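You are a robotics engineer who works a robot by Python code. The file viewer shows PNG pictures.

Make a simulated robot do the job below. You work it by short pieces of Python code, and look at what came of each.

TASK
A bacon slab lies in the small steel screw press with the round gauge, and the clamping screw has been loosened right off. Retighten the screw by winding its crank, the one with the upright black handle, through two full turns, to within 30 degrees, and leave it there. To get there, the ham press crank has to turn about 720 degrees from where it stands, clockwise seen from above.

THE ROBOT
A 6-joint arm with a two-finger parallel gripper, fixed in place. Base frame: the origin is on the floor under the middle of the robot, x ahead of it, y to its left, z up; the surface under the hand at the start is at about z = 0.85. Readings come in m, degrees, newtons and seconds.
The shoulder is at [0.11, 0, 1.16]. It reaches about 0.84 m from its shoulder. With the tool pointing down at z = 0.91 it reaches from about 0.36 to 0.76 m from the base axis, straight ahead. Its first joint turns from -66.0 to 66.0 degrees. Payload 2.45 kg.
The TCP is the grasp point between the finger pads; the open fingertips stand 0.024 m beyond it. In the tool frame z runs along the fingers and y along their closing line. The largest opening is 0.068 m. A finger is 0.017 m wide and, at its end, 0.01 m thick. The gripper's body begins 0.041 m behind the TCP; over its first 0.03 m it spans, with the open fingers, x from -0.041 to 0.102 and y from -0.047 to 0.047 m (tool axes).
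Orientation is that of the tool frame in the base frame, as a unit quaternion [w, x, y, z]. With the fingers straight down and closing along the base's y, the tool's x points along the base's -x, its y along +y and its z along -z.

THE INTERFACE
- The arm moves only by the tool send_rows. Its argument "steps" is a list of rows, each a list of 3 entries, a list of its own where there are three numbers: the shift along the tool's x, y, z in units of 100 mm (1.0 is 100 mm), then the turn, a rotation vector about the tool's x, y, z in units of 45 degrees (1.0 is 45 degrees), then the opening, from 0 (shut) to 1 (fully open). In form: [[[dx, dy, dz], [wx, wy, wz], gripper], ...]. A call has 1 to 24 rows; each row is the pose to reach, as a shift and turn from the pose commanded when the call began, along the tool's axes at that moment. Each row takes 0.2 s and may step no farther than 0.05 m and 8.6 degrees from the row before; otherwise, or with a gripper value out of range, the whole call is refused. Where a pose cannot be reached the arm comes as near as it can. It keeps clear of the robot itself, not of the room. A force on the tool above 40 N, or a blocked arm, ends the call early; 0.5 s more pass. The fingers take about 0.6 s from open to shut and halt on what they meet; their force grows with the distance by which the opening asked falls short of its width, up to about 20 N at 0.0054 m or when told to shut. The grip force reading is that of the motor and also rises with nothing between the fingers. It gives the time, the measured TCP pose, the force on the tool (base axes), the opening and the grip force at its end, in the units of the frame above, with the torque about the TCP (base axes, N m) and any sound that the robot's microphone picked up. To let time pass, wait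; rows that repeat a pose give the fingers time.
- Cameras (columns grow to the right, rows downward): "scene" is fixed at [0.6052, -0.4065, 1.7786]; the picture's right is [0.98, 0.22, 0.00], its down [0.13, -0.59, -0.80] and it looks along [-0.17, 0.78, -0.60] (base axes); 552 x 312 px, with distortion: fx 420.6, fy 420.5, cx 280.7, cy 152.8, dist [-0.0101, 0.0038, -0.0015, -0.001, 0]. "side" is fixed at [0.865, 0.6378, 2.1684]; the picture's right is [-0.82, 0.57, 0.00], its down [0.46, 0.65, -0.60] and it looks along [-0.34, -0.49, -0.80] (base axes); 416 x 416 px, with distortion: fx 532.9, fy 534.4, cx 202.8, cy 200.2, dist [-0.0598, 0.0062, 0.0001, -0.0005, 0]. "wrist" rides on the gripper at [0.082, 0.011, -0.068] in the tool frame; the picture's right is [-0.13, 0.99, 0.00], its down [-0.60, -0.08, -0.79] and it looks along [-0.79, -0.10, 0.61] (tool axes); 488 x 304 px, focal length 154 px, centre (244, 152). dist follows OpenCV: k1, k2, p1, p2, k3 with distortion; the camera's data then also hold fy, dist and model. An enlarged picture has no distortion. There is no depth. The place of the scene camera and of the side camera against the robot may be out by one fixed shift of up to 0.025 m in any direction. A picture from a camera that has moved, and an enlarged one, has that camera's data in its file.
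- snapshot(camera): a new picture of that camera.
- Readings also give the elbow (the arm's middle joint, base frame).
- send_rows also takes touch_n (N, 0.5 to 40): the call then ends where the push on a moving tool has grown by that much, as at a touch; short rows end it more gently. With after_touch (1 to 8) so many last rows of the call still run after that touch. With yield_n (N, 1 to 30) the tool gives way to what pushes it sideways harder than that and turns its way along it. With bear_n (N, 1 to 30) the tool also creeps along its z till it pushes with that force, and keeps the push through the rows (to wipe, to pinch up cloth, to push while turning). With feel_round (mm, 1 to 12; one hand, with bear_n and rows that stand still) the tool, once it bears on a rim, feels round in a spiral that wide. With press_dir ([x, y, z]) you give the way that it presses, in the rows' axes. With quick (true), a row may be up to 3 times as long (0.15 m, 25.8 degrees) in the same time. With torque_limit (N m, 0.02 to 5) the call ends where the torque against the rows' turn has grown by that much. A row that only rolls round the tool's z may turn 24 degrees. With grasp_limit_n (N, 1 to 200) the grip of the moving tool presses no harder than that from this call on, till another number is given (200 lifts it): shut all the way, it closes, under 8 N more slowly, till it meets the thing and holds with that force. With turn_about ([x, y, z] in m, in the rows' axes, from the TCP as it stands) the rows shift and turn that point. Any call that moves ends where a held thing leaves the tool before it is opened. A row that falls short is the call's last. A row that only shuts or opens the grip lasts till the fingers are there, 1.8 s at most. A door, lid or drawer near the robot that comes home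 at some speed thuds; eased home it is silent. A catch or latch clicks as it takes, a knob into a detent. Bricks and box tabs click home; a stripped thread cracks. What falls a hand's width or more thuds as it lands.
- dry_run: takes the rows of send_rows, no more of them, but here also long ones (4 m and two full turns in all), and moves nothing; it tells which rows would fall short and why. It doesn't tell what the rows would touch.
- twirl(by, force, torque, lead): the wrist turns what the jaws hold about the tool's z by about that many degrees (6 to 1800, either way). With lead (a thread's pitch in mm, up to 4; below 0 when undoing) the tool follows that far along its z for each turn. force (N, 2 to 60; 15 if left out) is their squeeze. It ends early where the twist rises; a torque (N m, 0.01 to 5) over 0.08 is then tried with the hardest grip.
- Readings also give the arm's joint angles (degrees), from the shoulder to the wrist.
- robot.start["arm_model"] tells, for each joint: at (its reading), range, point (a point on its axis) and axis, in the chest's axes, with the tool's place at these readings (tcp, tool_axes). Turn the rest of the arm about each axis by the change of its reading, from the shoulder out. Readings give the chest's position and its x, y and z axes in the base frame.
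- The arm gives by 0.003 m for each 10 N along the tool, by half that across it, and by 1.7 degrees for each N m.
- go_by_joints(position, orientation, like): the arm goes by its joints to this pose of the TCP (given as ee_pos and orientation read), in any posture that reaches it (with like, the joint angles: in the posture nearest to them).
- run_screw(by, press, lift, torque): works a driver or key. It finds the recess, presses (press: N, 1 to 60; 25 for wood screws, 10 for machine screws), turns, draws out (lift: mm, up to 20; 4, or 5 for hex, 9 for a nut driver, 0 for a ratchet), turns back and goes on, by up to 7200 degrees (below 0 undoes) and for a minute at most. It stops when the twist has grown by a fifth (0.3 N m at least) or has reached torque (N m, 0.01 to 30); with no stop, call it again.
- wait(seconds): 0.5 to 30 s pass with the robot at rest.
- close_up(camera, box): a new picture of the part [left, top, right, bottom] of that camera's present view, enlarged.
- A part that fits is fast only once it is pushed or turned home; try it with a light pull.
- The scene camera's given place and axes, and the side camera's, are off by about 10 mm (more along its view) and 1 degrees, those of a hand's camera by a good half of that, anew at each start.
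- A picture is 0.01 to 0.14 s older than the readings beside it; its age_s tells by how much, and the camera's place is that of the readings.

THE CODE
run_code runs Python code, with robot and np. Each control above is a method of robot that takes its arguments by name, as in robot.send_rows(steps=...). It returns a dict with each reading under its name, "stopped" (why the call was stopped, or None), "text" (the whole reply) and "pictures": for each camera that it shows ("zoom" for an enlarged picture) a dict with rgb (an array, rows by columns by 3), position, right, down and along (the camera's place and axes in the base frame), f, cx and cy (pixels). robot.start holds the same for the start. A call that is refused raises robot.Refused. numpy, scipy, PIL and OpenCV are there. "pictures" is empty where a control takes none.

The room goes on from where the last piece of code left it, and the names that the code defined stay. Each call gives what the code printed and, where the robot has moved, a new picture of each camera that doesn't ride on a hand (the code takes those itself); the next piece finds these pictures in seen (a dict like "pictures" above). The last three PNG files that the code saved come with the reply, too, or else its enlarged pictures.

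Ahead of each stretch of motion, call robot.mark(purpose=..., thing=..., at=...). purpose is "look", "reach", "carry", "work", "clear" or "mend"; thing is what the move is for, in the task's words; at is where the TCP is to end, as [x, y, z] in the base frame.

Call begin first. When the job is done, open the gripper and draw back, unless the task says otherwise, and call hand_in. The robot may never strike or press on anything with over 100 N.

Request:
begin()

```text
The code runs in /workdir/runs/start0.
t: 0.0
ee_pos: [0.4272, 0.0833, 1.4565]
orientation: [0.0, 0.001, 1.0, 0.001]
force: [0.2, -0.1, 0.6]
wrist_torque: [-0.01, 0.03, 0.01]
finger_gap: 0.0681
grasp_force: 0.1
joint angles: [-14.7, -1.4, 0.0, 69.2, 0.1, 112.1, 14.7]
elbow: [0.1313, 0.0014, 1.4759]
chest position: [0.1101, -0.0007, 1.1596]
chest axes: [[1.0, -0.0004, 0.0], [0.0004, 1.0, 0.0], [0.0, 0.0, 1.0]]
at 0 s; pictures: scene, side
```

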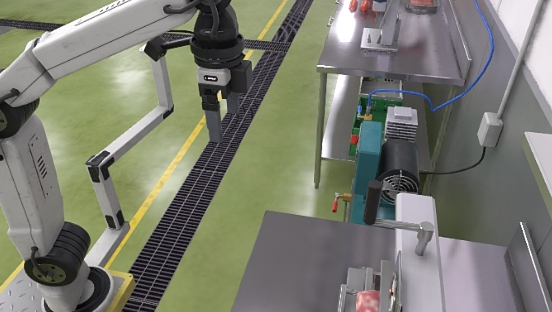

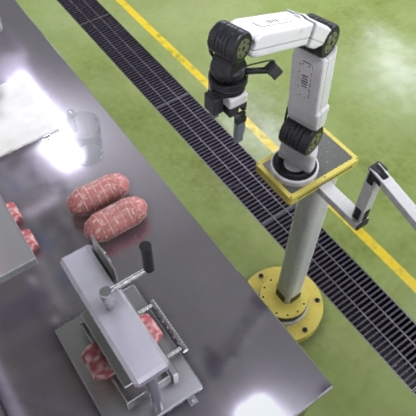

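```python
print(robot.start.keys())
print(robot.start['arm_model'])
for k,v in robot.start['pictures'].items(): print(k,{a:b for a,b in v.items() if a!='rgb'})
from PIL import Image
def save(p,n,s=1):
    im=Image.fromarray(p['rgb']); 
    if s!=1: im=im.resize((int(im.width*s),int(im.height*s)),Image.LANCZOS)
    im.save(n)
a=robot.close_up(camera='scene',box=[330,160,480,312]); za=a['pictures']['zoom']; save(za,'a.png')
b=robot.close_up(camera='side',box=[50,220,210,416]); zb=b['pictures']['zoom']; save(zb,'b.png')
w=robot.snapshot(camera='wrist'); w0=w['pictures']['wrist']; save(w0,'w.png',2)
for z in (za,zb,w0): print(z['rgb'].shape,{a:b for a,b in z.items() if a!='rgb'})
print(w['text'])
```

```text
dict_keys(['stopped', 'text', 't', 'ee_pos', 'orientation', 'force', 'wrist_torque', 'finger_gap', 'grasp_force', 'joint angles', 'elbow', 'chest position', 'chest axes', 'pictures', 'arm_model'])
{'at': [-14.73, -1.36, 0.0, 69.23, 0.12, 112.07, 14.73], 'range': [[-64.0, 64.0], [-18.0, 155.0], [0.0, 0.0], [2.0, 147.0], [-164.0, 164.0], [-115.0, 115.0], [-172.0, 172.0]], 'point': [[0.0, 0.0, -0.118], [0.0, 0.0, 0.0], [-0.0022, -0.0006, 0.095], [0.0204, 0.0054, 0.3174], [0.1084, 0.0285, 0.3853], [0.3174, 0.0835, 0.4732], [0.3175, 0.0836, 0.4072]], 'axis': [[0.0, 0.0, -1.0], [-0.2543, 0.9671, 0.0], [0.0, 0.0, 0.0], [-0.2543, 0.9671, 0.0], [0.8959, 0.2356, 0.3767], [-0.2551, 0.9669, 0.002], [0.0005, 0.0022, -1.0]], 'slides': [False, False, False, False, False, False, False], 'tcp': [0.3175, 0.0839, 0.2962], 'tool_axes': [[-1.0, -0.0009, -0.0005], [-0.0009, 1.0, 0.0022], [0.0005, 0.0022, -1.0]]}
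scene {'position': array([ 0.6052, -0.4065,  1.7786]), 'right': array([0.976 , 0.2176, 0.    ]), 'down': array([ 0.1309, -0.587 , -0.799 ]), 'along': array([-0.1739,  0.7798, -0.6014]), 'f': 420.6, 'cx': 280.7, 'cy': 152.8, 'fy': 420.5, 'dist': array([-0.0101,  0.0038, -0.0015, -0.001 ,  0.    ]), 'model': 'radial', 'age_s': 0.089}
wrist {'position': array([0.3439, 0.0938, 1.5252]), 'right': array([0.1282, 0.9918, 0.0017]), 'down': array([ 0.6045, -0.0795,  0.7926]), 'along': array([ 0.7862, -0.1006, -0.6097]), 'f': 153.8, 'cx': 244.0, 'cy': 152.0, 'age_s': 0.027}
side {'position': array([0.865 , 0.6378, 2.1684]), 'right': array([-0.8201,  0.5722,  0.    ]), 'down': array([ 0.4568,  0.6547, -0.6023]), 'along': array([-0.3446, -0.494 , -0.7983]), 'f': 532.9, 'cx': 202.8, 'cy': 200.2, 'fy': 534.4, 'dist': array([-0.0598,  0.0062,  0.0001, -0.0005,  0.    ]), 'model': 'radial', 'age_s': 0.091}
(315, 552, 3) {'position': array([ 0.6052, -0.4065,  1.7786]), 'right': array([0.976 , 0.2176, 0.    ]), 'down': array([ 0.1309, -0.587 , -0.799 ]), 'along': array([-0.1739,  0.7798, -0.6014]), 'f': 864.1, 'cx': 19.2, 'cy': -14.9, 'age_s': 0.089}
(416, 416, 3) {'position': array([0.865 , 0.6378, 2.1684]), 'right': array([-0.8201,  0.5722,  0.    ]), 'down': array([ 0.4568,  0.6547, -0.6023]), 'along': array([-0.3446, -0.494 , -0.7983]), 'f': 1116.4, 'cx': 362.5, 'cy': -41.5, 'age_s': 0.091}
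(304, 488, 3) {'position': array([0.3439, 0.0938, 1.5252]), 'right': array([0.1282, 0.9918, 0.0017]), 'down': array([ 0.6045, -0.0795,  0.7926]), 'along': array([ 0.7862, -0.1006, -0.6097]), 'f': 153.8, 'cx': 244.0, 'cy': 152.0, 'age_s': 0.027}
taken
at 0 s; pictures: a.png, b.png, w.png
```

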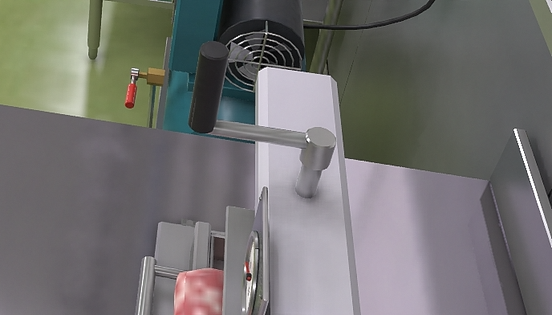

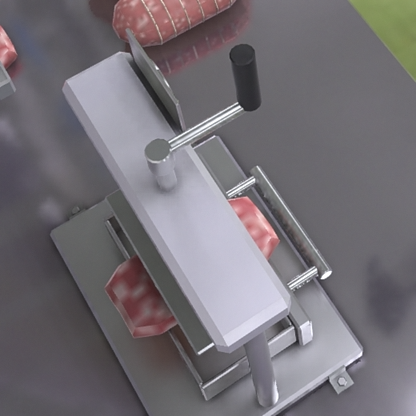

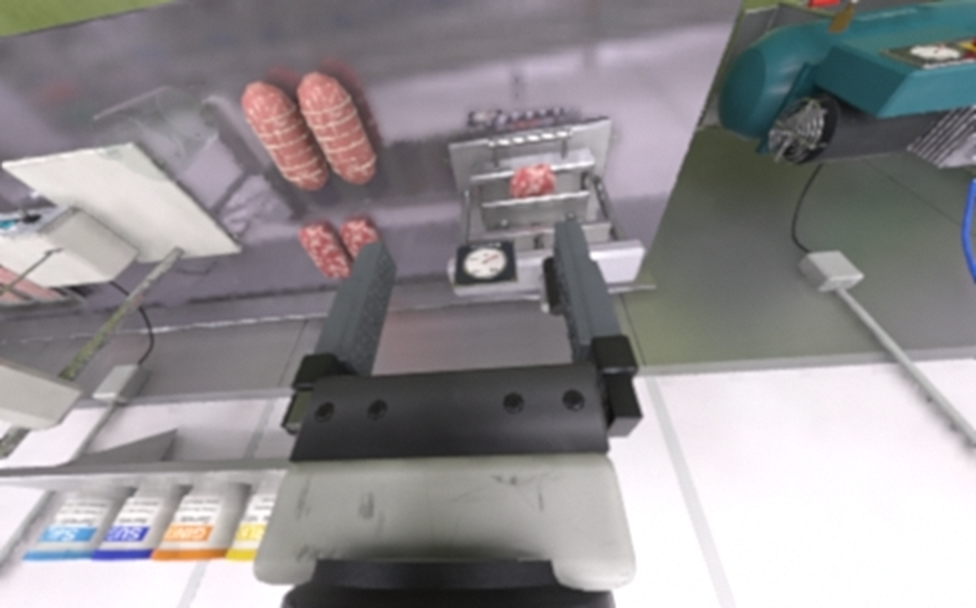

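```python
a=robot.close_up(camera='scene',box=[350,170,450,270]); za=a['pictures']['zoom']; save(za,'a.png',2)
b=robot.close_up(camera='side',box=[85,235,170,320]); zb=b['pictures']['zoom']; save(zb,'b.png',2)
c=robot.close_up(camera='wrist',box=[210,85,330,165]); zc=c['pictures']['zoom']; save(zc,'c.png',2)
for z in (za,zb,zc): print(z['rgb'].shape,{a:b for a,b in z.items() if a!='rgb'})
```

```text
(315, 552, 3) {'position': array([ 0.6052, -0.4065,  1.7786]), 'right': array([0.976 , 0.2176, 0.    ]), 'down': array([ 0.1309, -0.587 , -0.799 ]), 'along': array([-0.1739,  0.7798, -0.6014]), 'f': 1315.1, 'cx': -98.4, 'cy': -53.9, 'age_s': 0.089}
(416, 416, 3) {'position': array([0.865 , 0.6378, 2.1684]), 'right': array([-0.8201,  0.5722,  0.    ]), 'down': array([ 0.4568,  0.6547, -0.6023]), 'along': array([-0.3446, -0.494 , -0.7983]), 'f': 2588.6, 'cx': 575.3, 'cy': -168.3, 'age_s': 0.091}
(304, 488, 3) {'position': array([0.3439, 0.0938, 1.5252]), 'right': array([0.1282, 0.9918, 0.0017]), 'down': array([ 0.6045, -0.0795,  0.7926]), 'along': array([ 0.7862, -0.1006, -0.6097]), 'f': 584.4, 'cx': 145.2, 'cy': 254.6, 'age_s': 0.027}
at 0 s; pictures: a.png, b.png, c.png
```

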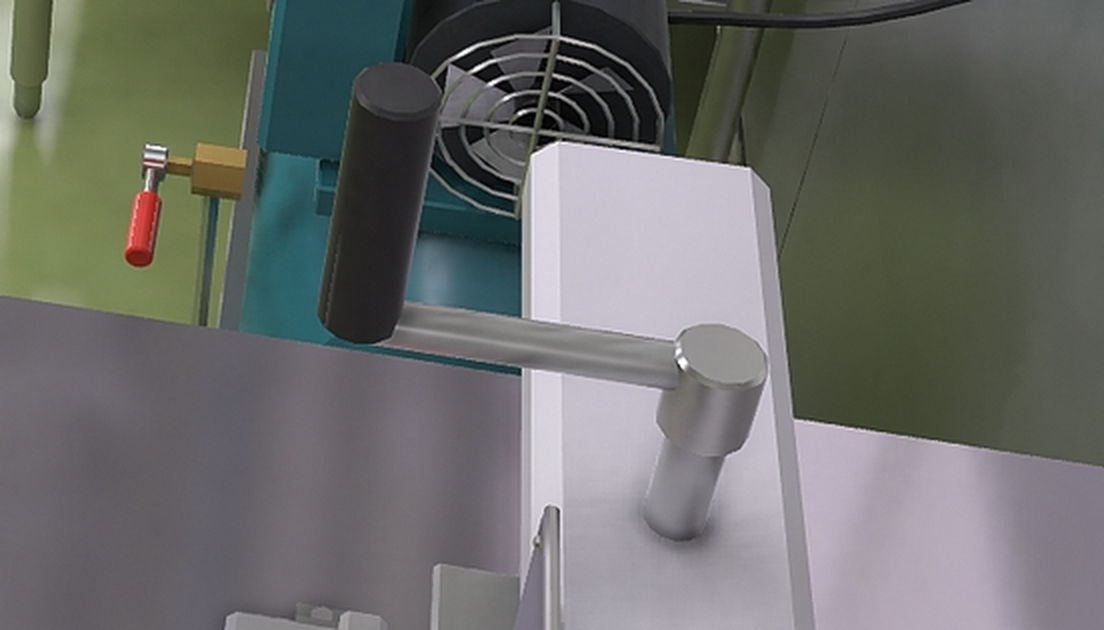

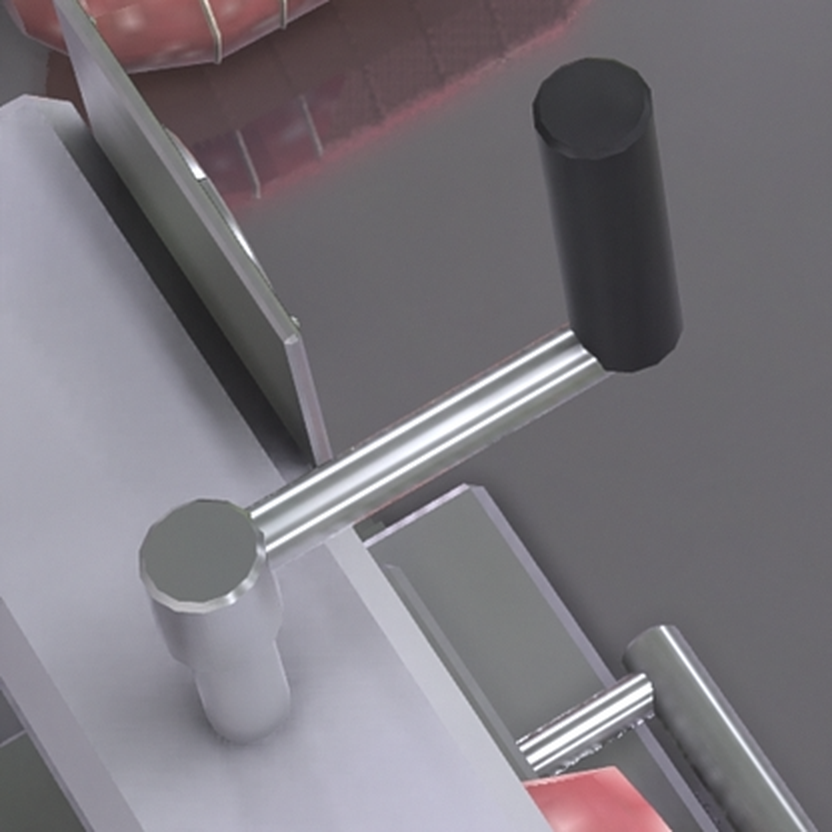

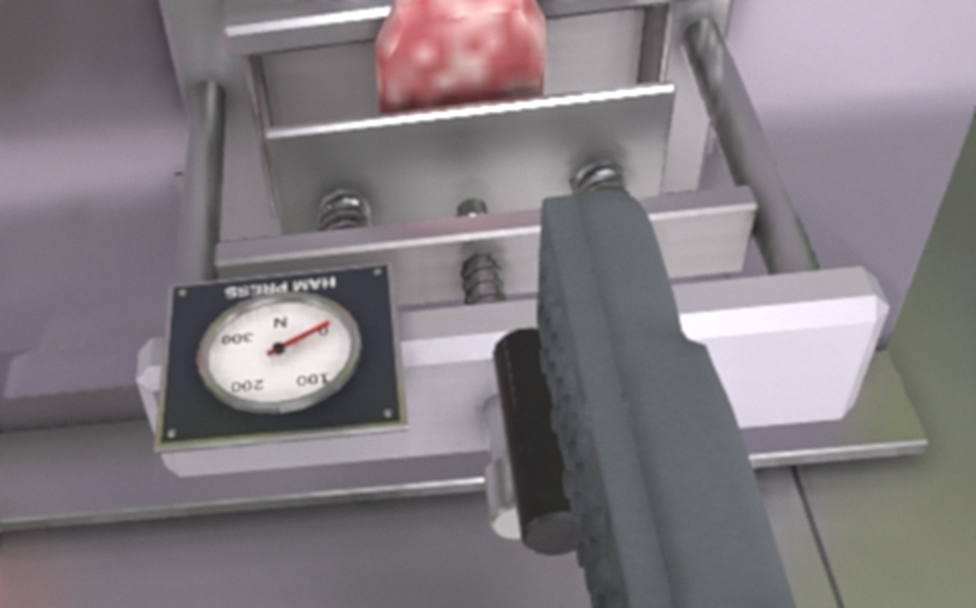

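```python
def ray(p,u,v,s=2):
    u=(u+.5)/s-.5; v=(v+.5)/s-.5
    d=np.array(p['along'])+np.array(p['right'])*(u-p['cx'])/p['f']+np.array(p['down'])*(v-p['cy'])/p['f']
    return np.array(p['position']),d/np.linalg.norm(d)
def tri(rs):
    A=sum(np.eye(3)-np.outer(d,d) for o,d in rs); b=sum((np.eye(3)-np.outer(d,d))@o for o,d in rs)
    x=np.linalg.solve(A,b)
    return x.round(4),[(((x-o)-d*((x-o)@d))*1000).round(1) for o,d in rs]
def proj(p,x,s=2):
    d=np.array(x)-p['position']; z=d@p['along']
    return np.array([(p['cx']+p['f']*(d@p['right'])/z+.5)*s-.5,(p['cy']+p['f']*(d@p['down'])/z+.5)*s-.5])
print('handle top',tri([ray(za,397,90),ray(zb,592,106)]))
print('handle top',tri([ray(za,397,90),ray(zb,592,106),ray(zc,553,532)]))
print('hub top',tri([ray(za,721,354),ray(zb,201,552)]))
print('hub top',tri([ray(za,721,354),ray(zb,201,552),ray(zc,520,522)]))
print('handle bot',tri([ray(za,360,315),ray(zb,626,323)]))
print('screw bot',tri([ray(za,677,515),ray(zb,246,702)]))
print('gauge corner',tri([ray(za,552,508),ray(zb,292,338)]))
ZA,ZB,ZC=za,zb,zc
a=robot.close_up(camera='scene',box=[180,60,270,150]); ga=a['pictures']['zoom']; save(ga,'a.png',2)
b=robot.close_up(camera='side',box=[195,70,275,150]); gb=b['pictures']['zoom']; save(gb,'b.png',2)
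from PIL import ImageDraw
for g,n in ((ga,'a.png'),(gb,'b.png')):
    im=Image.open(n); d=ImageDraw.Draw(im)
    for sy in (-1,1):
        for dx in (-.0085,.0085):
            for dy in (.034,.044):
                u=proj(g,np.array([0.4272+dx,0.0833+sy*dy,1.4565-.024])); d.ellipse([u[0]-2,u[1]-2,u[0]+2,u[1]+2],fill='red')
    im.save(n)
```

```text
handle top (array([0.6461, 0.1383, 1.319 ]), [array([ 1.9, -0.4, -0.3]), array([-1.9,  0.4,  0.3])])
handle top (array([0.6444, 0.1378, 1.3146]), [array([ 0.1, -2.6, -3.1]), array([-2.6,  2. , -0.5]), array([2.5, 0.6, 3.6])])
hub top (array([0.7442, 0.138 , 1.2417]), [array([ 1.8, -0.5,  0. ]), array([-1.8,  0.5, -0. ])])
hub top (array([0.743 , 0.1385, 1.2372]), [array([ 0.1, -2.3, -2.3]), array([-2.6,  2.7, -1.1]), array([ 2.6, -0.4,  3.4])])
handle bot (array([0.6466, 0.138 , 1.235 ]), [array([ 1.5, -0.3, -0.2]), array([-1.5,  0.3,  0.2])])
screw bot (array([0.745 , 0.1379, 1.1748]), [array([ 1.5, -0.4,  0. ]), array([-1.5,  0.4, -0. ])])
gauge corner (array([0.7021, 0.0928, 1.2193]), [array([ 1.6, -0.4, -0.1]), array([-1.6,  0.4,  0.1])])
at 0 s; pictures: a.png, b.png
```

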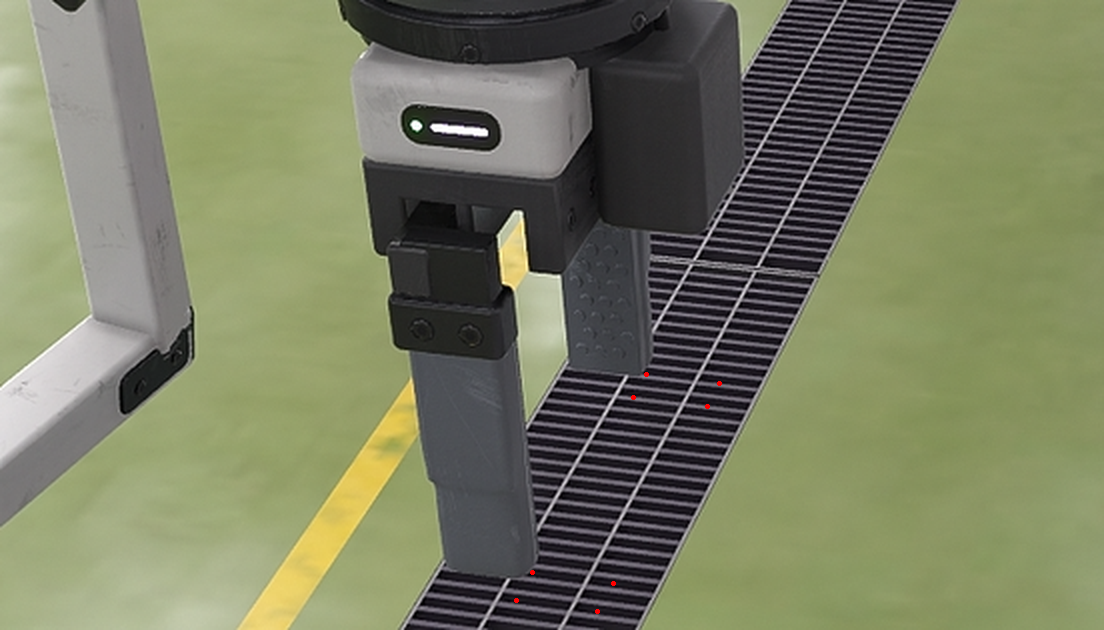

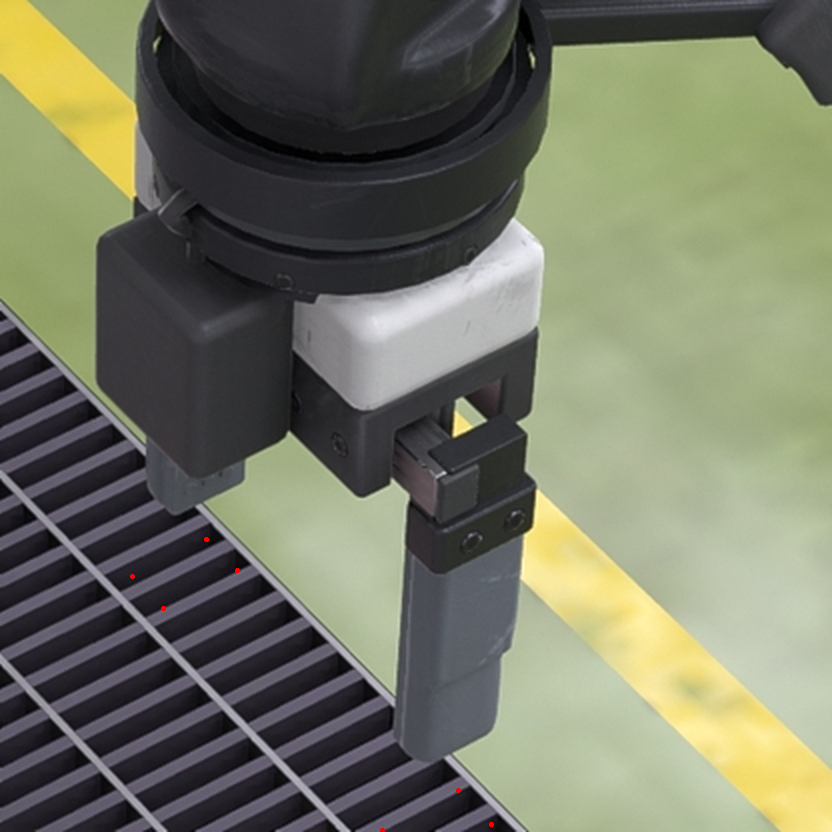

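```python
c=robot.close_up(camera='wrist',box=[140,95,330,215]); gc=c['pictures']['zoom']; save(gc,'c.png',2)
from scipy.spatial.transform import Rotation as Rot
def q2R(q): return Rot.from_quat([q[1],q[2],q[3],q[0]]).as_matrix()
def R2q(R): q=Rot.from_matrix(R).as_quat(); return [q[3],q[0],q[1],q[2]]
P0=np.array(robot.start['ee_pos']); R0=q2R(robot.start['orientation'])
print(P0,robot.start['orientation'],R0)
im=Image.open('c.png'); d=ImageDraw.Draw(im)
for sy in (-1,1):
    for dx in (-.0085,.0085):
        for dy in (.034,.044):
            u=proj(gc,P0+R0@np.array([dx,sy*dy,.024])); d.ellipse([u[0]-2,u[1]-2,u[0]+2,u[1]+2],fill='red'); print(sy,dx,dy,u.round(0))
im.save('c.png')
AM=robot.start['arm_model']; CH=np.array(robot.start['chest position']); CA=np.array(robot.start['chest axes'])
def fk(q,all=False):
    R=np.eye(3); t=np.zeros(3); pts=[]
    for i in range(7):
        ax=np.array(AM['axis'][i]); p=np.array(AM['point'][i]); pts.append(CH+CA.T@(R@p+t))
        if np.linalg.norm(ax)<.5: continue
        Ri=Rot.from_rotvec(ax/np.linalg.norm(ax)*np.radians(q[i]-AM['at'][i])).as_matrix()
        t=t+R@(p-Ri@p); R=R@Ri
    P=CH+CA.T@(R@np.array(AM['tcp'])+t); RR=CA.T@R@np.array(AM['tool_axes']).T
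    return (P,RR,pts) if all else (P,RR)
print(fk(AM['at']))
from scipy.optimize import least_squares
def ik(P,R,q0):
    idx=[0,1,3,4,5,6]
    def f(x):
        q=np.zeros(7); q[idx]=x; p,r=fk(q)
        return np.r_[(p-P)*1000,np.degrees(Rot.from_matrix(r@R.T).as_rotvec())*3]
    s=least_squares(f,np.array(q0,float)[idx]); q=np.zeros(7); q[idx]=s.x
    return q,np.linalg.norm(s.fun)
def toolR(yaw,pitch):
    y,p=np.radians([yaw,pitch]); z=np.array([np.cos(y)*np.cos(p),np.sin(y)*np.cos(p),-np.sin(p)])
    Y=np.array([np.sin(y),-np.cos(y),0]); return np.c_[np.cross(Y,z),Y,z]
np.set_printoptions(suppress=True,linewidth=160)
for yaw,pitch,q0 in ((-15,15,[-20,30,0,80,-90,30,-90]),(-15,15,[-20,30,0,80,90,30,90]),(40,15,[-10,30,0,80,-90,30,-90]),(40,15,[-10,30,0,80,90,30,90])):
    print(yaw,pitch); q=q0
    for a in range(180,-181,-45):
        P=np.array([.758+.1*np.cos(np.radians(a)),.145+.1*np.sin(np.radians(a)),1.285])
        q,e=ik(P,toolR(yaw,pitch),q); print(a,q.round(0),round(e,2))
```

```text
[0.4272 0.0833 1.4565] [0.0, 0.001, 1.0, 0.001] [[-9.999980e-01  1.999996e-03  1.999996e-06]
 [ 1.999996e-03  9.999960e-01  1.999996e-03]
 [ 1.999996e-06  1.999996e-03 -9.999980e-01]]
-1 -0.0085 0.034 [344. 204.]
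-1 -0.0085 0.044 [288. 209.]
-1 0.0085 0.034 [309. 128.]
-1 0.0085 0.044 [247. 134.]
1 -0.0085 0.034 [750. 167.]
1 -0.0085 0.044 [813. 162.]
1 0.0085 0.034 [760.  82.]
1 0.0085 0.044 [831.  75.]
(array([0.42763356, 0.083073  , 1.4558    ]), array([[-1.00000036e+00, -5.00000000e-04,  5.00880000e-04],
       [-5.00000000e-04,  1.00000036e+00,  2.19980000e-03],
       [-5.00000000e-04,  2.20000000e-03, -1.00000000e+00]]))
-15 15
180 [-26.  15.   0. 102. -98.  40. -66.] 0.0
135 [-32.  25.   0.  87. -91.  45. -73.] 0.0
90 [-31.  39.   0.  65. -83.  44. -85.] 0.0
45 [ -25.   52.    0.   43.  -73.   41. -100.] 0.0
0 [ -18.   52.    0.   42.  -70.   34. -104.] 0.0
-45 [-12.  40.   0.  64. -84.  26. -90.] 0.0
-90 [ -11.   26.    0.   87. -102.   25.  -70.] 0.0
-135 [ -16.   15.    0.  102. -105.   31.  -63.] 0.0
-180 [-26.  15.   0. 102. -98.  40. -66.] 0.0
-15 15
180 [-26.  15.   0. 102.  82. -40. 114.] 0.0
135 [-32.  25.   0.  87.  89. -45. 107.] 0.0
90 [-31.  39.   0.  65.  97. -44.  95.] 0.0
45 [-25.  52.   0.  43. 107. -41.  80.] 0.0
0 [-18.  52.   0.  42. 110. -34.  76.] 0.0
-45 [-12.  40.   0.  63.  96. -26.  90.] 0.0
-90 [-11.  26.   0.  87.  78. -25. 110.] 0.0
-135 [-16.  15.   0. 102.  75. -31. 117.] 0.0
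-180 [-26.  15.   0. 102.  82. -40. 114.] 0.0
40 15
180 [  -5.   13.    0.  104.  -77.  -35. -116.] 0.0
135 [ -13.   20.    0.   95.  -74.  -27. -115.] 0.0
90 [ -15.   34.    0.   74.  -87.  -24. -100.] 0.0
45 [ -10.   48.    0.   51. -106.  -30.  -80.] 0.0
0 [  -3.   54.    0.   39. -110.  -38.  -76.] 0.0
-45 [   3.   45.    0.   55. -101.  -43.  -88.] 0.0
-90 [   7.   31.    0.   78.  -92.  -45. -102.] 0.0
-135 [   4.   18.    0.   97.  -85.  -43. -111.] 0.0
-180 [  -5.   13.    0.  104.  -77.  -35. -116.] 0.0
40 15
180 [ -5.  13.   0. 104. 103.  35.  64.] 0.0
135 [-13.  20.   0.  95. 106.  27.  65.] 0.0
90 [-15.  34.   0.  74.  93.  24.  80.] 0.0
45 [-10.  48.   0.  51.  74.  30. 100.] 0.0
0 [ -3.  54.   0.  39.  70.  38. 104.] 0.0
-45 [ 3. 45.  0. 55. 79. 43. 92.] 0.0
-90 [ 7. 31.  0. 78. 88. 45. 78.] 0.0
-135 [ 4. 18.  0. 97. 95. 43. 69.] 0.0
-180 [ -5.  13.   0. 104. 103.  35.  64.] 0.0
at 0 s; pictures: c.png
```

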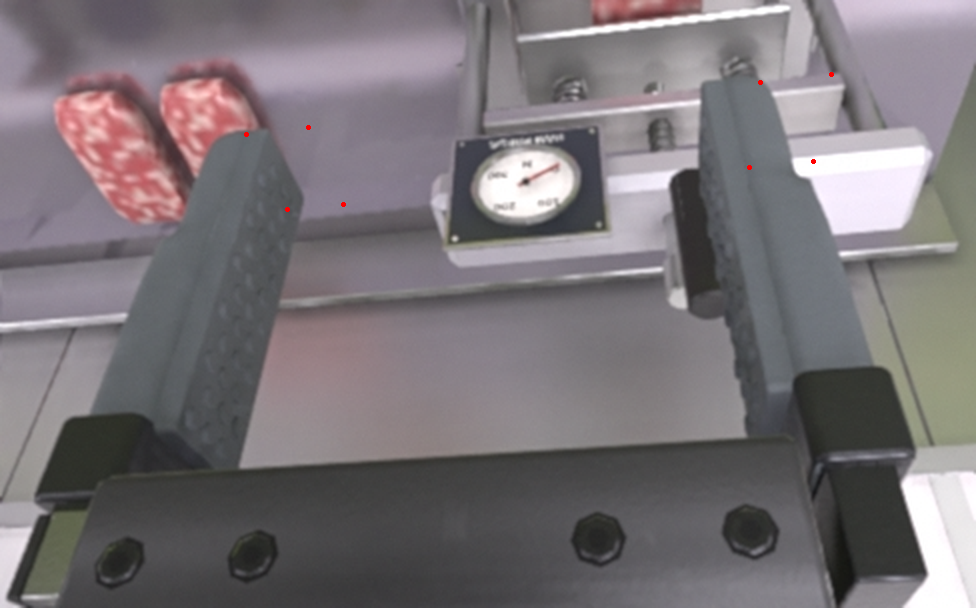

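```python
RW0=R0.copy()
def projc(p,x,dp,dr,Rt=None,s=2):
    # dp, dr: correction in base axes (fixed cams) or tool axes (wrist)
    if Rt is not None: dp=Rt@dp; dr=Rt@dr
    M=Rot.from_rotvec(dr).as_matrix()
    q=dict(p); q['position']=p['position']+dp
    for k in ('right','down','along'): q[k]=M@p[k]
    return proj(q,x,s)
T=lambda x,y,z:P0+R0@np.array([x,y,z])
known=[('s',ga,T(.0085,-.044,.024),(445,571),None),('s',ga,T(-.0085,-.044,.024),(529,581),None),
('s',ga,T(.0085,.034,.024),(568,368),None),('s',ga,T(-.0085,.034,.024),(643,376),None),
('d',gb,T(-.0085,-.034,.024),(174,518),None),('d',gb,T(.0085,-.034,.024),(246,483),None),
('d',gb,T(-.0085,.044,.024),(424,768),None),('d',gb,T(.0085,.044,.024),(498,730),None),
('w',gc,T(.0085,-.034,.024),(268,127),R0),('w',gc,T(-.0085,-.034,.024),(304,199),R0),
('w',gc,T(.0085,.034,.024),(702,81),R0),('w',gc,T(-.0085,.034,.024),(697,163),R0)]
obs={'ht':[('s',ZA,(397,90),None),('d',ZB,(592,106),None),('w',ZC,(553,532),R0)],
'hub':[('s',ZA,(721,354),None),('d',ZB,(201,552),None),('w',ZC,(518,524),R0)],
'hb':[('s',ZA,(360,315),None),('d',ZB,(626,323),None),('w',ZC,(521,347),R0)],
'sb':[('s',ZA,(677,515),None),('d',ZB,(246,702),None)],
'g':[('s',ZA,(552,508),None),('d',ZB,(292,338),None),('w',ZC,(406,427),R0)]}
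X0={'ht':[.646,.138,1.319],'hub':[.744,.138,1.24],'hb':[.646,.138,1.235],'sb':[.745,.138,1.175],'g':[.702,.093,1.219]}
def ba():
    names=list(obs); ci={'s':0,'d':6,'w':12}
    def f(x):
        r=[]; sh=x[18:21]; X={n:x[21+3*i:24+3*i] for i,n in enumerate(names)}
        def pr(c,p,X,Rt):
            i=ci[c]; return projc(p,X,x[i:i+3]+(sh if c!='w' else 0),x[i+3:i+6],Rt)
        for c,p,Xk,uv,Rt in known: r+=list((pr(c,p,Xk,Rt)-uv)/5)
        for n in names:
            for c,p,uv,Rt in obs[n]: r+=list((pr(c,p,X[n],Rt)-uv)/3)
        r+=list((X['ht']-X['hb'])[:2]/.0003)+list((X['hub']-X['sb'])[:2]/.0003)
        for c,i in ci.items():
            k=.6 if c=='w' else 1
            r+=list(x[i:i+3]/(.007*k))+list(x[i+3:i+6]/np.radians(.7*k))
        r+=list(sh/.012)
        return np.array(r)
    s=least_squares(f,np.r_[np.zeros(21),np.concatenate([X0[n] for n in names])],x_scale=.01)
    C=np.linalg.inv(s.jac.T@s.jac); sd=np.sqrt(np.diag(C))
    print('cost',s.cost,'res',s.fun.round(1))
    for c,i in ci.items(): print(c,(s.x[i:i+3]*1000).round(1),np.degrees(s.x[i+3:i+6]).round(2))
    print('shift',s.x[18:21].round(4))
    X={n:s.x[21+3*i:24+3*i] for i,n in enumerate(names)}
    for i,n in enumerate(names): print(n,X[n].round(4),(sd[21+3*i:24+3*i]*1000).round(1))
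    return X,s.x
X,xs=ba(); v=X['ht']-X['hub']; print(np.hypot(*v[:2]),np.degrees(np.arctan2(v[1],v[0])))
RG=toolR(-15,15); PG=X['ht']+[0,0,-.027]; PP=PG-RG[:,2]*.075
qp,e=ik(PP,RG,[-26,15,0,102,-98,40,-66]); print(PP,qp.round(1),e)
q0=np.array(AM['at'])
for s in np.linspace(0,1,11):
    P,R,pts=fk(q0+(qp-q0)*s,True); print(round(s,1),P.round(3),'tip',(P+R[:,2]*.024).round(3),'cam',(P+R@[.1,0,-.07]).round(3))
```

```text
cost 5.412512170131758 res [ 0.   0.  -0.4  0.1  0.3 -0.2  0.2 -0.1 -0.3 -0.2  0.1 -0.5 -0.1  0.4  0.1  0.2 -0.2 -0.3  0.3  0.2  0.1 -0.1  0.2  0.1  0.1  0.6  0.2 -0.1  0.4  0.6  0.6
 -0.2 -0.2 -0.  -0.2 -0.6 -0.4  0.2 -0.   0.   0.3  0.3 -0.5 -0.1  0.1 -0.   0.1 -0.3  0.1  0.2 -0.7 -0.1 -0.1  0.  -0.2  0.   0.3 -0.1 -0.4 -0.2  0.5 -0.3
  0.1  0.4  0.1  0.4  0.2  0.1  0.3  1.9 -0.7 -0.1 -0.2  0.2  0.8  0.5 -0.6]
s [ 2.3 -0.7 -2.9] [-0.14  0.33 -0.22]
d [1.  2.9 0.7] [0.27 0.11 0.09]
w [ 1.2  7.9 -3. ] [-0.04 -0.08  0.08]
shift [ 0.0099  0.0065 -0.0066]
ht [0.6562 0.1472 1.3042] [1.9 1.5 2. ]
hub [0.7551 0.147  1.226 ] [2.8 2.  3.1]
hb [0.6562 0.1472 1.2193] [2.  1.5 2.9]
sb [0.7551 0.147  1.1578] [2.8 2.  3.9]
g [0.7123 0.1019 1.2033] [2.5 1.8 3.1]
0.09885303502398433 179.89565895867605
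[0.58623918 0.16594676 1.2966103 ] [-34.2   5.2   0.  111.8 -94.4  47.1 -66.9] 6.843099140359061e-12
0.0 [0.428 0.083 1.456] tip [0.428 0.083 1.432] cam [0.328 0.083 1.526]
0.1 [0.452 0.073 1.431] tip [0.453 0.069 1.407] cam [0.348 0.069 1.495]
0.2 [0.474 0.063 1.41 ] tip [0.478 0.056 1.387] cam [0.369 0.053 1.471]
0.3 [0.496 0.055 1.393] tip [0.501 0.045 1.372] cam [0.391 0.037 1.454]
0.4 [0.517 0.051 1.38 ] tip [0.524 0.038 1.361] cam [0.416 0.025 1.445]
0.5 [0.536 0.053 1.37 ] tip [0.547 0.038 1.353] cam [0.443 0.02  1.442]
0.6 [0.554 0.062 1.36 ] tip [0.568 0.047 1.347] cam [0.472 0.026 1.443]
0.7 [0.57  0.078 1.35 ] tip [0.586 0.064 1.339] cam [0.5   0.046 1.444]
0.8 [0.582 0.102 1.337] tip [0.6   0.09  1.329] cam [0.524 0.079 1.442]
0.9 [0.587 0.132 1.32 ] tip [0.608 0.123 1.313] cam [0.54  0.124 1.432]
1.0 [0.586 0.166 1.297] tip [0.609 0.16  1.29 ] cam [0.546 0.177 1.411]
at 0 s; pictures: none, as the robot has not moved
```

```python
PP=PG-RG[:,2]*.085
qp,e=ik(PP,RG,qp)
robot.mark(purpose='reach',thing='upright black handle of the ham press crank',at=PG.round(3).tolist())
r=robot.go_by_joints(position=PP.tolist(),orientation=[float(x) for x in R2q(RG)],like=qp.tolist())
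print(r['text']); print(PP,R2q(RG),qp)
w=robot.snapshot(camera='wrist'); w1=w['pictures']['wrist']; save(w1,'w.png',2)
P1=np.array(r['ee_pos']); R1=q2R(r['orientation'])
for n in X: print(n,projc(w1,X[n],xs[12:15],xs[15:18],R1))
```

```text
t: 3.5
ee_pos: [0.5777, 0.1681, 1.3003]
orientation: [0.079, 0.786, -0.103, 0.604]
force: [0.7, 0.6, 0.0]
wrist_torque: [0.0, 0.02, 0.01]
finger_gap: 0.0681
grasp_force: 0.0
joint angles: [-35.3, 3.9, 0.0, 112.8, -93.7, 48.0, -67.3]
elbow: [0.1482, 0.0274, 1.473]
chest position: [0.1101, -0.0007, 1.1596]
chest axes: [[1.0, 0.0, 0.0], [0.0, 1.0, 0.0], [0.0, 0.0, 1.0]]
[0.57690906 0.16844676 1.29919849] [np.float64(0.07945931129894555), np.float64(0.7865660924854931), np.float64(-0.10355339059327376), np.float64(0.6035533905932738)] [-35.29467593   3.90318588   0.         112.82336734 -93.58343676  48.10612265 -67.34645461]
ht [464.1754717  121.50605059]
hub [451.97566361 133.38197009]
hb [488.349577   233.19154104]
sb [467.86782619 193.09589882]
g [523.26202135 174.12162462]
at 3 s; pictures: scene, side, w.png
```

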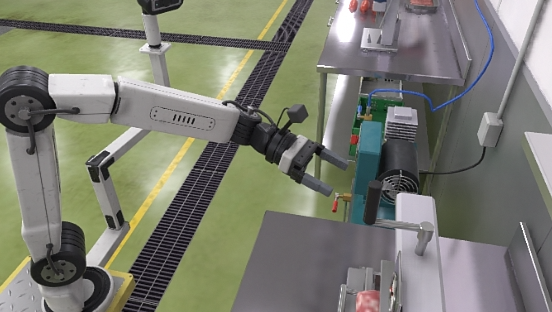

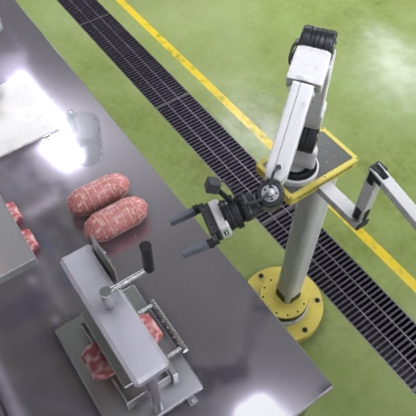

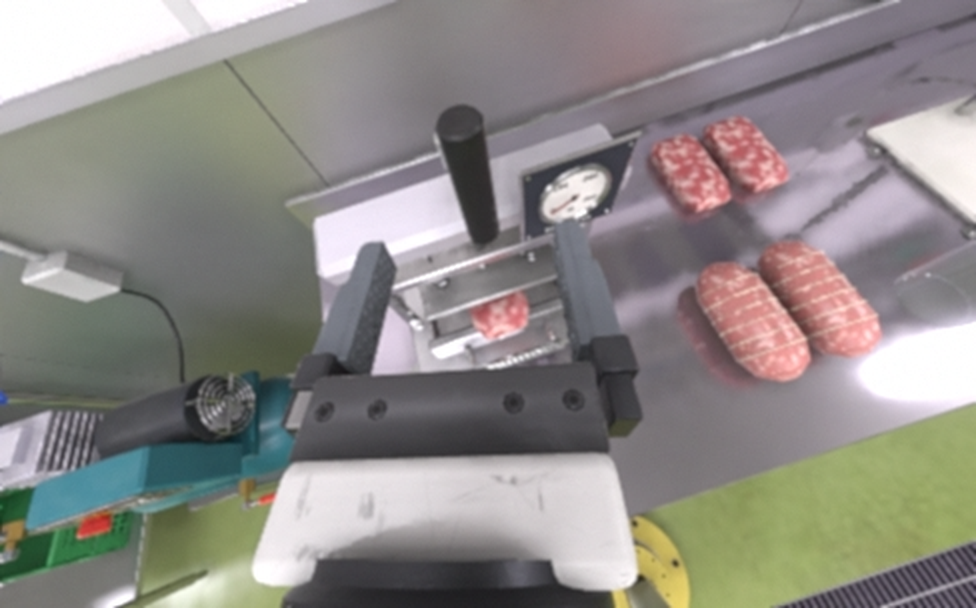

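```python
c=robot.close_up(camera='wrist',box=[200,45,330,130]); zc1=c['pictures']['zoom']; save(zc1,'c.png',2)
a=robot.close_up(camera='scene',box=[285,135,400,210]); za1=a['pictures']['zoom']; save(za1,'a.png',2)
b=robot.close_up(camera='side',box=[135,195,220,280]); zb1=b['pictures']['zoom']; save(zb1,'b.png',2)
def prj(c,p,Xk,Rt=None):
    i={'s':0,'d':6,'w':12}[c]; return projc(p,Xk,xs[i:i+3]+(xs[18:21] if c!='w' else 0),xs[i+3:i+6],Rt)
for c,p,n,Rt in (('s',za1,'a.png',None),('d',zb1,'b.png',None),('w',zc1,'c.png',R1)):
    im=Image.open(n); d=ImageDraw.Draw(im)
    pts=list(X.values())+[P1+R1@np.array([dx,sy*dy,.024]) for sy in(-1,1) for dx in (-.0085,.0085) for dy in (.034,.044)]
    for x in pts:
        u=prj(c,p,x,Rt); d.ellipse([u[0]-2,u[1]-2,u[0]+2,u[1]+2],fill='red')
    print(c,[prj(c,p,x,Rt).round(0).tolist() for x in pts])
    im.save(n)
```

```text
s [[828.0, 416.0], [1264.0, 766.0], [777.0, 715.0], [1201.0, 981.0], [1036.0, 971.0], [592.0, 302.0], [608.0, 276.0], [619.0, 249.0], [635.0, 222.0], [476.0, 494.0], [457.0, 525.0], [502.0, 440.0], [483.0, 470.0]]
d [[103.0, 496.0], [-292.0, 945.0], [136.0, 715.0], [-245.0, 1095.0], [-199.0, 730.0], [456.0, 597.0], [472.0, 639.0], [432.0, 559.0], [449.0, 601.0], [349.0, 324.0], [334.0, 286.0], [325.0, 284.0], [310.0, 246.0]]
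w [[251.0, 112.0], [208.0, 154.0], [338.0, 511.0], [265.0, 368.0], [463.0, 300.0], [12.0, 629.0], [-65.0, 637.0], [-44.0, 522.0], [-130.0, 531.0], [574.0, 573.0], [661.0, 565.0], [579.0, 453.0], [678.0, 442.0]]
at 3 s; pictures: a.png, b.png, c.png
```

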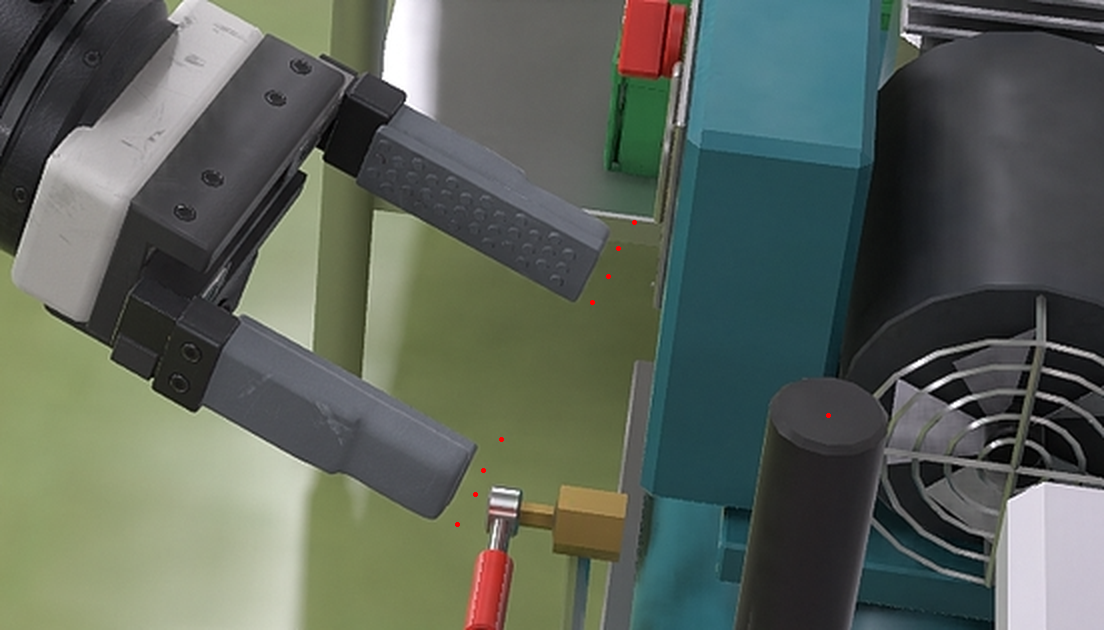

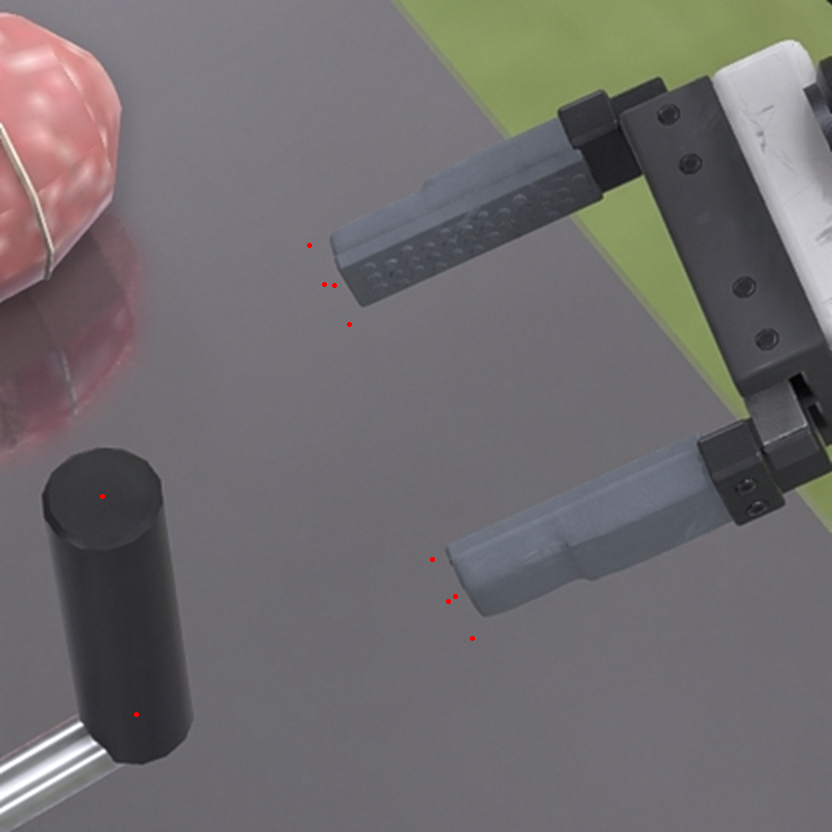

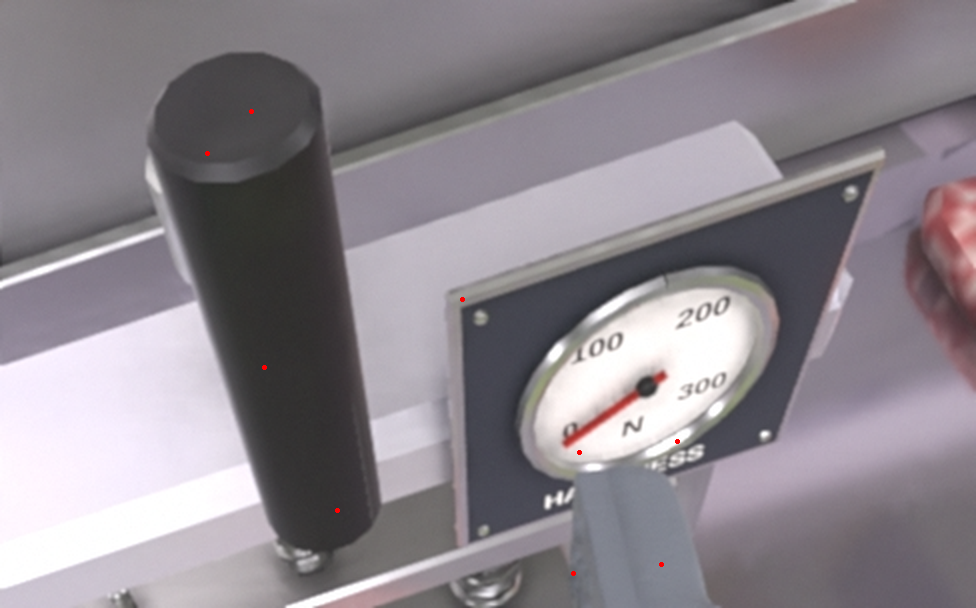

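```python
obs['ht'].append(('w',zc1,(236,109),R1)); obs['hb'].append(('w',zc1,(323,508),R1)); obs['g'].append(('w',zc1,(453,298),R1))
for L in (.024,.022,.020,.021):
    T=lambda x,y,z:P0+R0@np.array([x,y,L]); T1=lambda x,y:P1+R1@np.array([x,y,L])
    known=[('s',ga,T(.0085,-.044,.024),(445,571),None),('s',ga,T(-.0085,-.044,.024),(529,581),None),
    ('s',ga,T(.0085,.034,.024),(568,368),None),('s',ga,T(-.0085,.034,.024),(643,376),None),
    ('d',gb,T(-.0085,-.034,.024),(174,518),None),('d',gb,T(.0085,-.034,.024),(246,483),None),
    ('d',gb,T(-.0085,.044,.024),(424,768),None),('d',gb,T(.0085,.044,.024),(498,730),None),
    ('w',gc,T(.0085,-.034,.024),(268,127),R0),('w',gc,T(-.0085,-.034,.024),(304,199),R0),
    ('w',gc,T(.0085,.034,.024),(702,81),R0),('w',gc,T(-.0085,.034,.024),(697,163),R0),
    ('s',za1,T1(-.0085,-.034),(574,303),None),('s',za1,T1(.0085,-.034),(599,251),None),('s',za1,T1(.0085,.034),(478,442),None),
    ('d',zb1,T1(-.0085,.034),(363,308),None),('d',zb1,T1(.0085,.034),(339,269),None),('d',zb1,T1(.0085,-.034),(445,547),None)]
    import io,contextlib
    buf=io.StringIO()
    with contextlib.redirect_stdout(buf): X,xs=ba()
    v=X['ht']-X['hub']; print(L,buf.getvalue()[:12],X['ht'].round(4),X['hub'].round(4),np.hypot(*v[:2]).round(4),np.degrees(np.arctan2(v[1],v[0])).round(2))
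print(buf.getvalue())
```

```text
0.024 cost 14.8458 [0.6602 0.1485 1.3028] [0.7608 0.1484 1.2237] 0.1006 179.93
0.022 cost 11.4396 [0.6585 0.149  1.3035] [0.7586 0.1491 1.2243] 0.1002 -179.94
0.02 cost 12.9862 [0.6568 0.1495 1.3043] [0.7565 0.1498 1.2249] 0.0997 -179.8
0.021 cost 11.5902 [0.6576 0.1492 1.3039] [0.7576 0.1495 1.2246] 0.0999 -179.87
cost 11.590231181924823 res [ 0.1  0.1 -0.5  0.1  0.1 -0.  -0.   0.   0.2 -0.5  0.5 -0.6 -0.5  0.  -0.4 -0.1 -0.1 -0.1  0.3  0.4 -0.1  0.4 -0.   0.6  0.  -0.2  0.2 -0.4  1.  -0.6 -0.1
  0.8  0.   0.7 -0.2 -0.5 -0.2  1.   0.8  0.5  0.6  0.2 -0.  -0.5  0.5 -0.3 -0.1  0.  -0.1 -0.5 -0.5  0.3  0.   0.2  0.5  0.2  0.6 -0.4 -0.6 -0.1 -0.2 -0.
  0.1 -0.  -0.1 -0.4 -0.8 -0.  -0.7  0.3 -0.  -0.2 -0.1 -0.   0.3 -0.6 -0.6 -0.4  0.6 -0.3  0.3  1.   0.7  0.7  0.4  0.5  0.3  1.8 -1.6 -0.2  0.5 -0.5  1.
  0.6  0.1]
s [ 1.9 -4.2 -4.4] [-0.28  0.43 -0.2 ]
d [2.4 6.7 4.8] [0.52 0.25 0.36]
w [ 1.4  7.5 -6.6] [-0.08  0.2  -0.19]
shift [0.0125 0.0076 0.0011]
ht [0.6576 0.1492 1.3039] [0.6 0.4 0.6]
hub [0.7576 0.1495 1.2246] [0.8 0.7 1.1]
hb [0.6576 0.1493 1.2181] [0.6 0.4 0.9]
sb [0.7576 0.1495 1.1554] [0.8 0.7 1.4]
g [0.7144 0.1034 1.202 ] [0.8 0.6 0.9]
at 3 s; pictures: none, as the robot has not moved
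```

```python
PG=np.array([.6582,.1492,1.277])
robot.mark(purpose='reach',thing='upright black handle of the ham press crank',at=PG.tolist())
d=RG.T@(PG-PP); n=7
rows=[]
for i in range(1,n+1):
    s=(1-np.cos(np.pi*i/n))/2
    rows.append([(d*s*10).tolist(),[0,0,0],1.0 if i<5 else 1-.12*(i-4)])
rows+=[[(d*10).tolist(),[0,0,0],0.0]]
r=robot.send_rows(steps=rows); print(r['text']); CMD=PG.copy()
print(r['pictures'].keys())
w=robot.snapshot(camera='wrist'); save(w['pictures']['wrist'],'w.png',2)
a=robot.close_up(camera='scene',box=[330,150,460,270]); save(a['pictures']['zoom'],'a.png',2)
b=robot.close_up(camera='side',box=[85,205,200,320]); save(b['pictures']['zoom'],'b.png',2)
```

```text
t: 5.7
ee_pos: [0.6587, 0.1485, 1.2764]
orientation: [0.081, 0.787, -0.105, 0.602]
force: [1.3, 1.4, 0.4]
wrist_torque: [0.01, -0.03, 0.0]
finger_gap: 0.0231
grasp_force: 20.0
joint angles: [-26.8, 15.7, 0.0, 102.0, -99.1, 40.8, -64.9]
elbow: [0.2084, 0.0469, 1.4577]
joints allow a turn about the tool's z of: [230.0, -100.0]
chest position: [0.1101, -0.0007, 1.1596]
chest axes: [[1.0, 0.0, 0.0], [0.0, 1.0, 0.0], [0.0, 0.0, 1.0]]
dict_keys([])
at 6 s; pictures: scene, side, w.png, a.png, b.png
```

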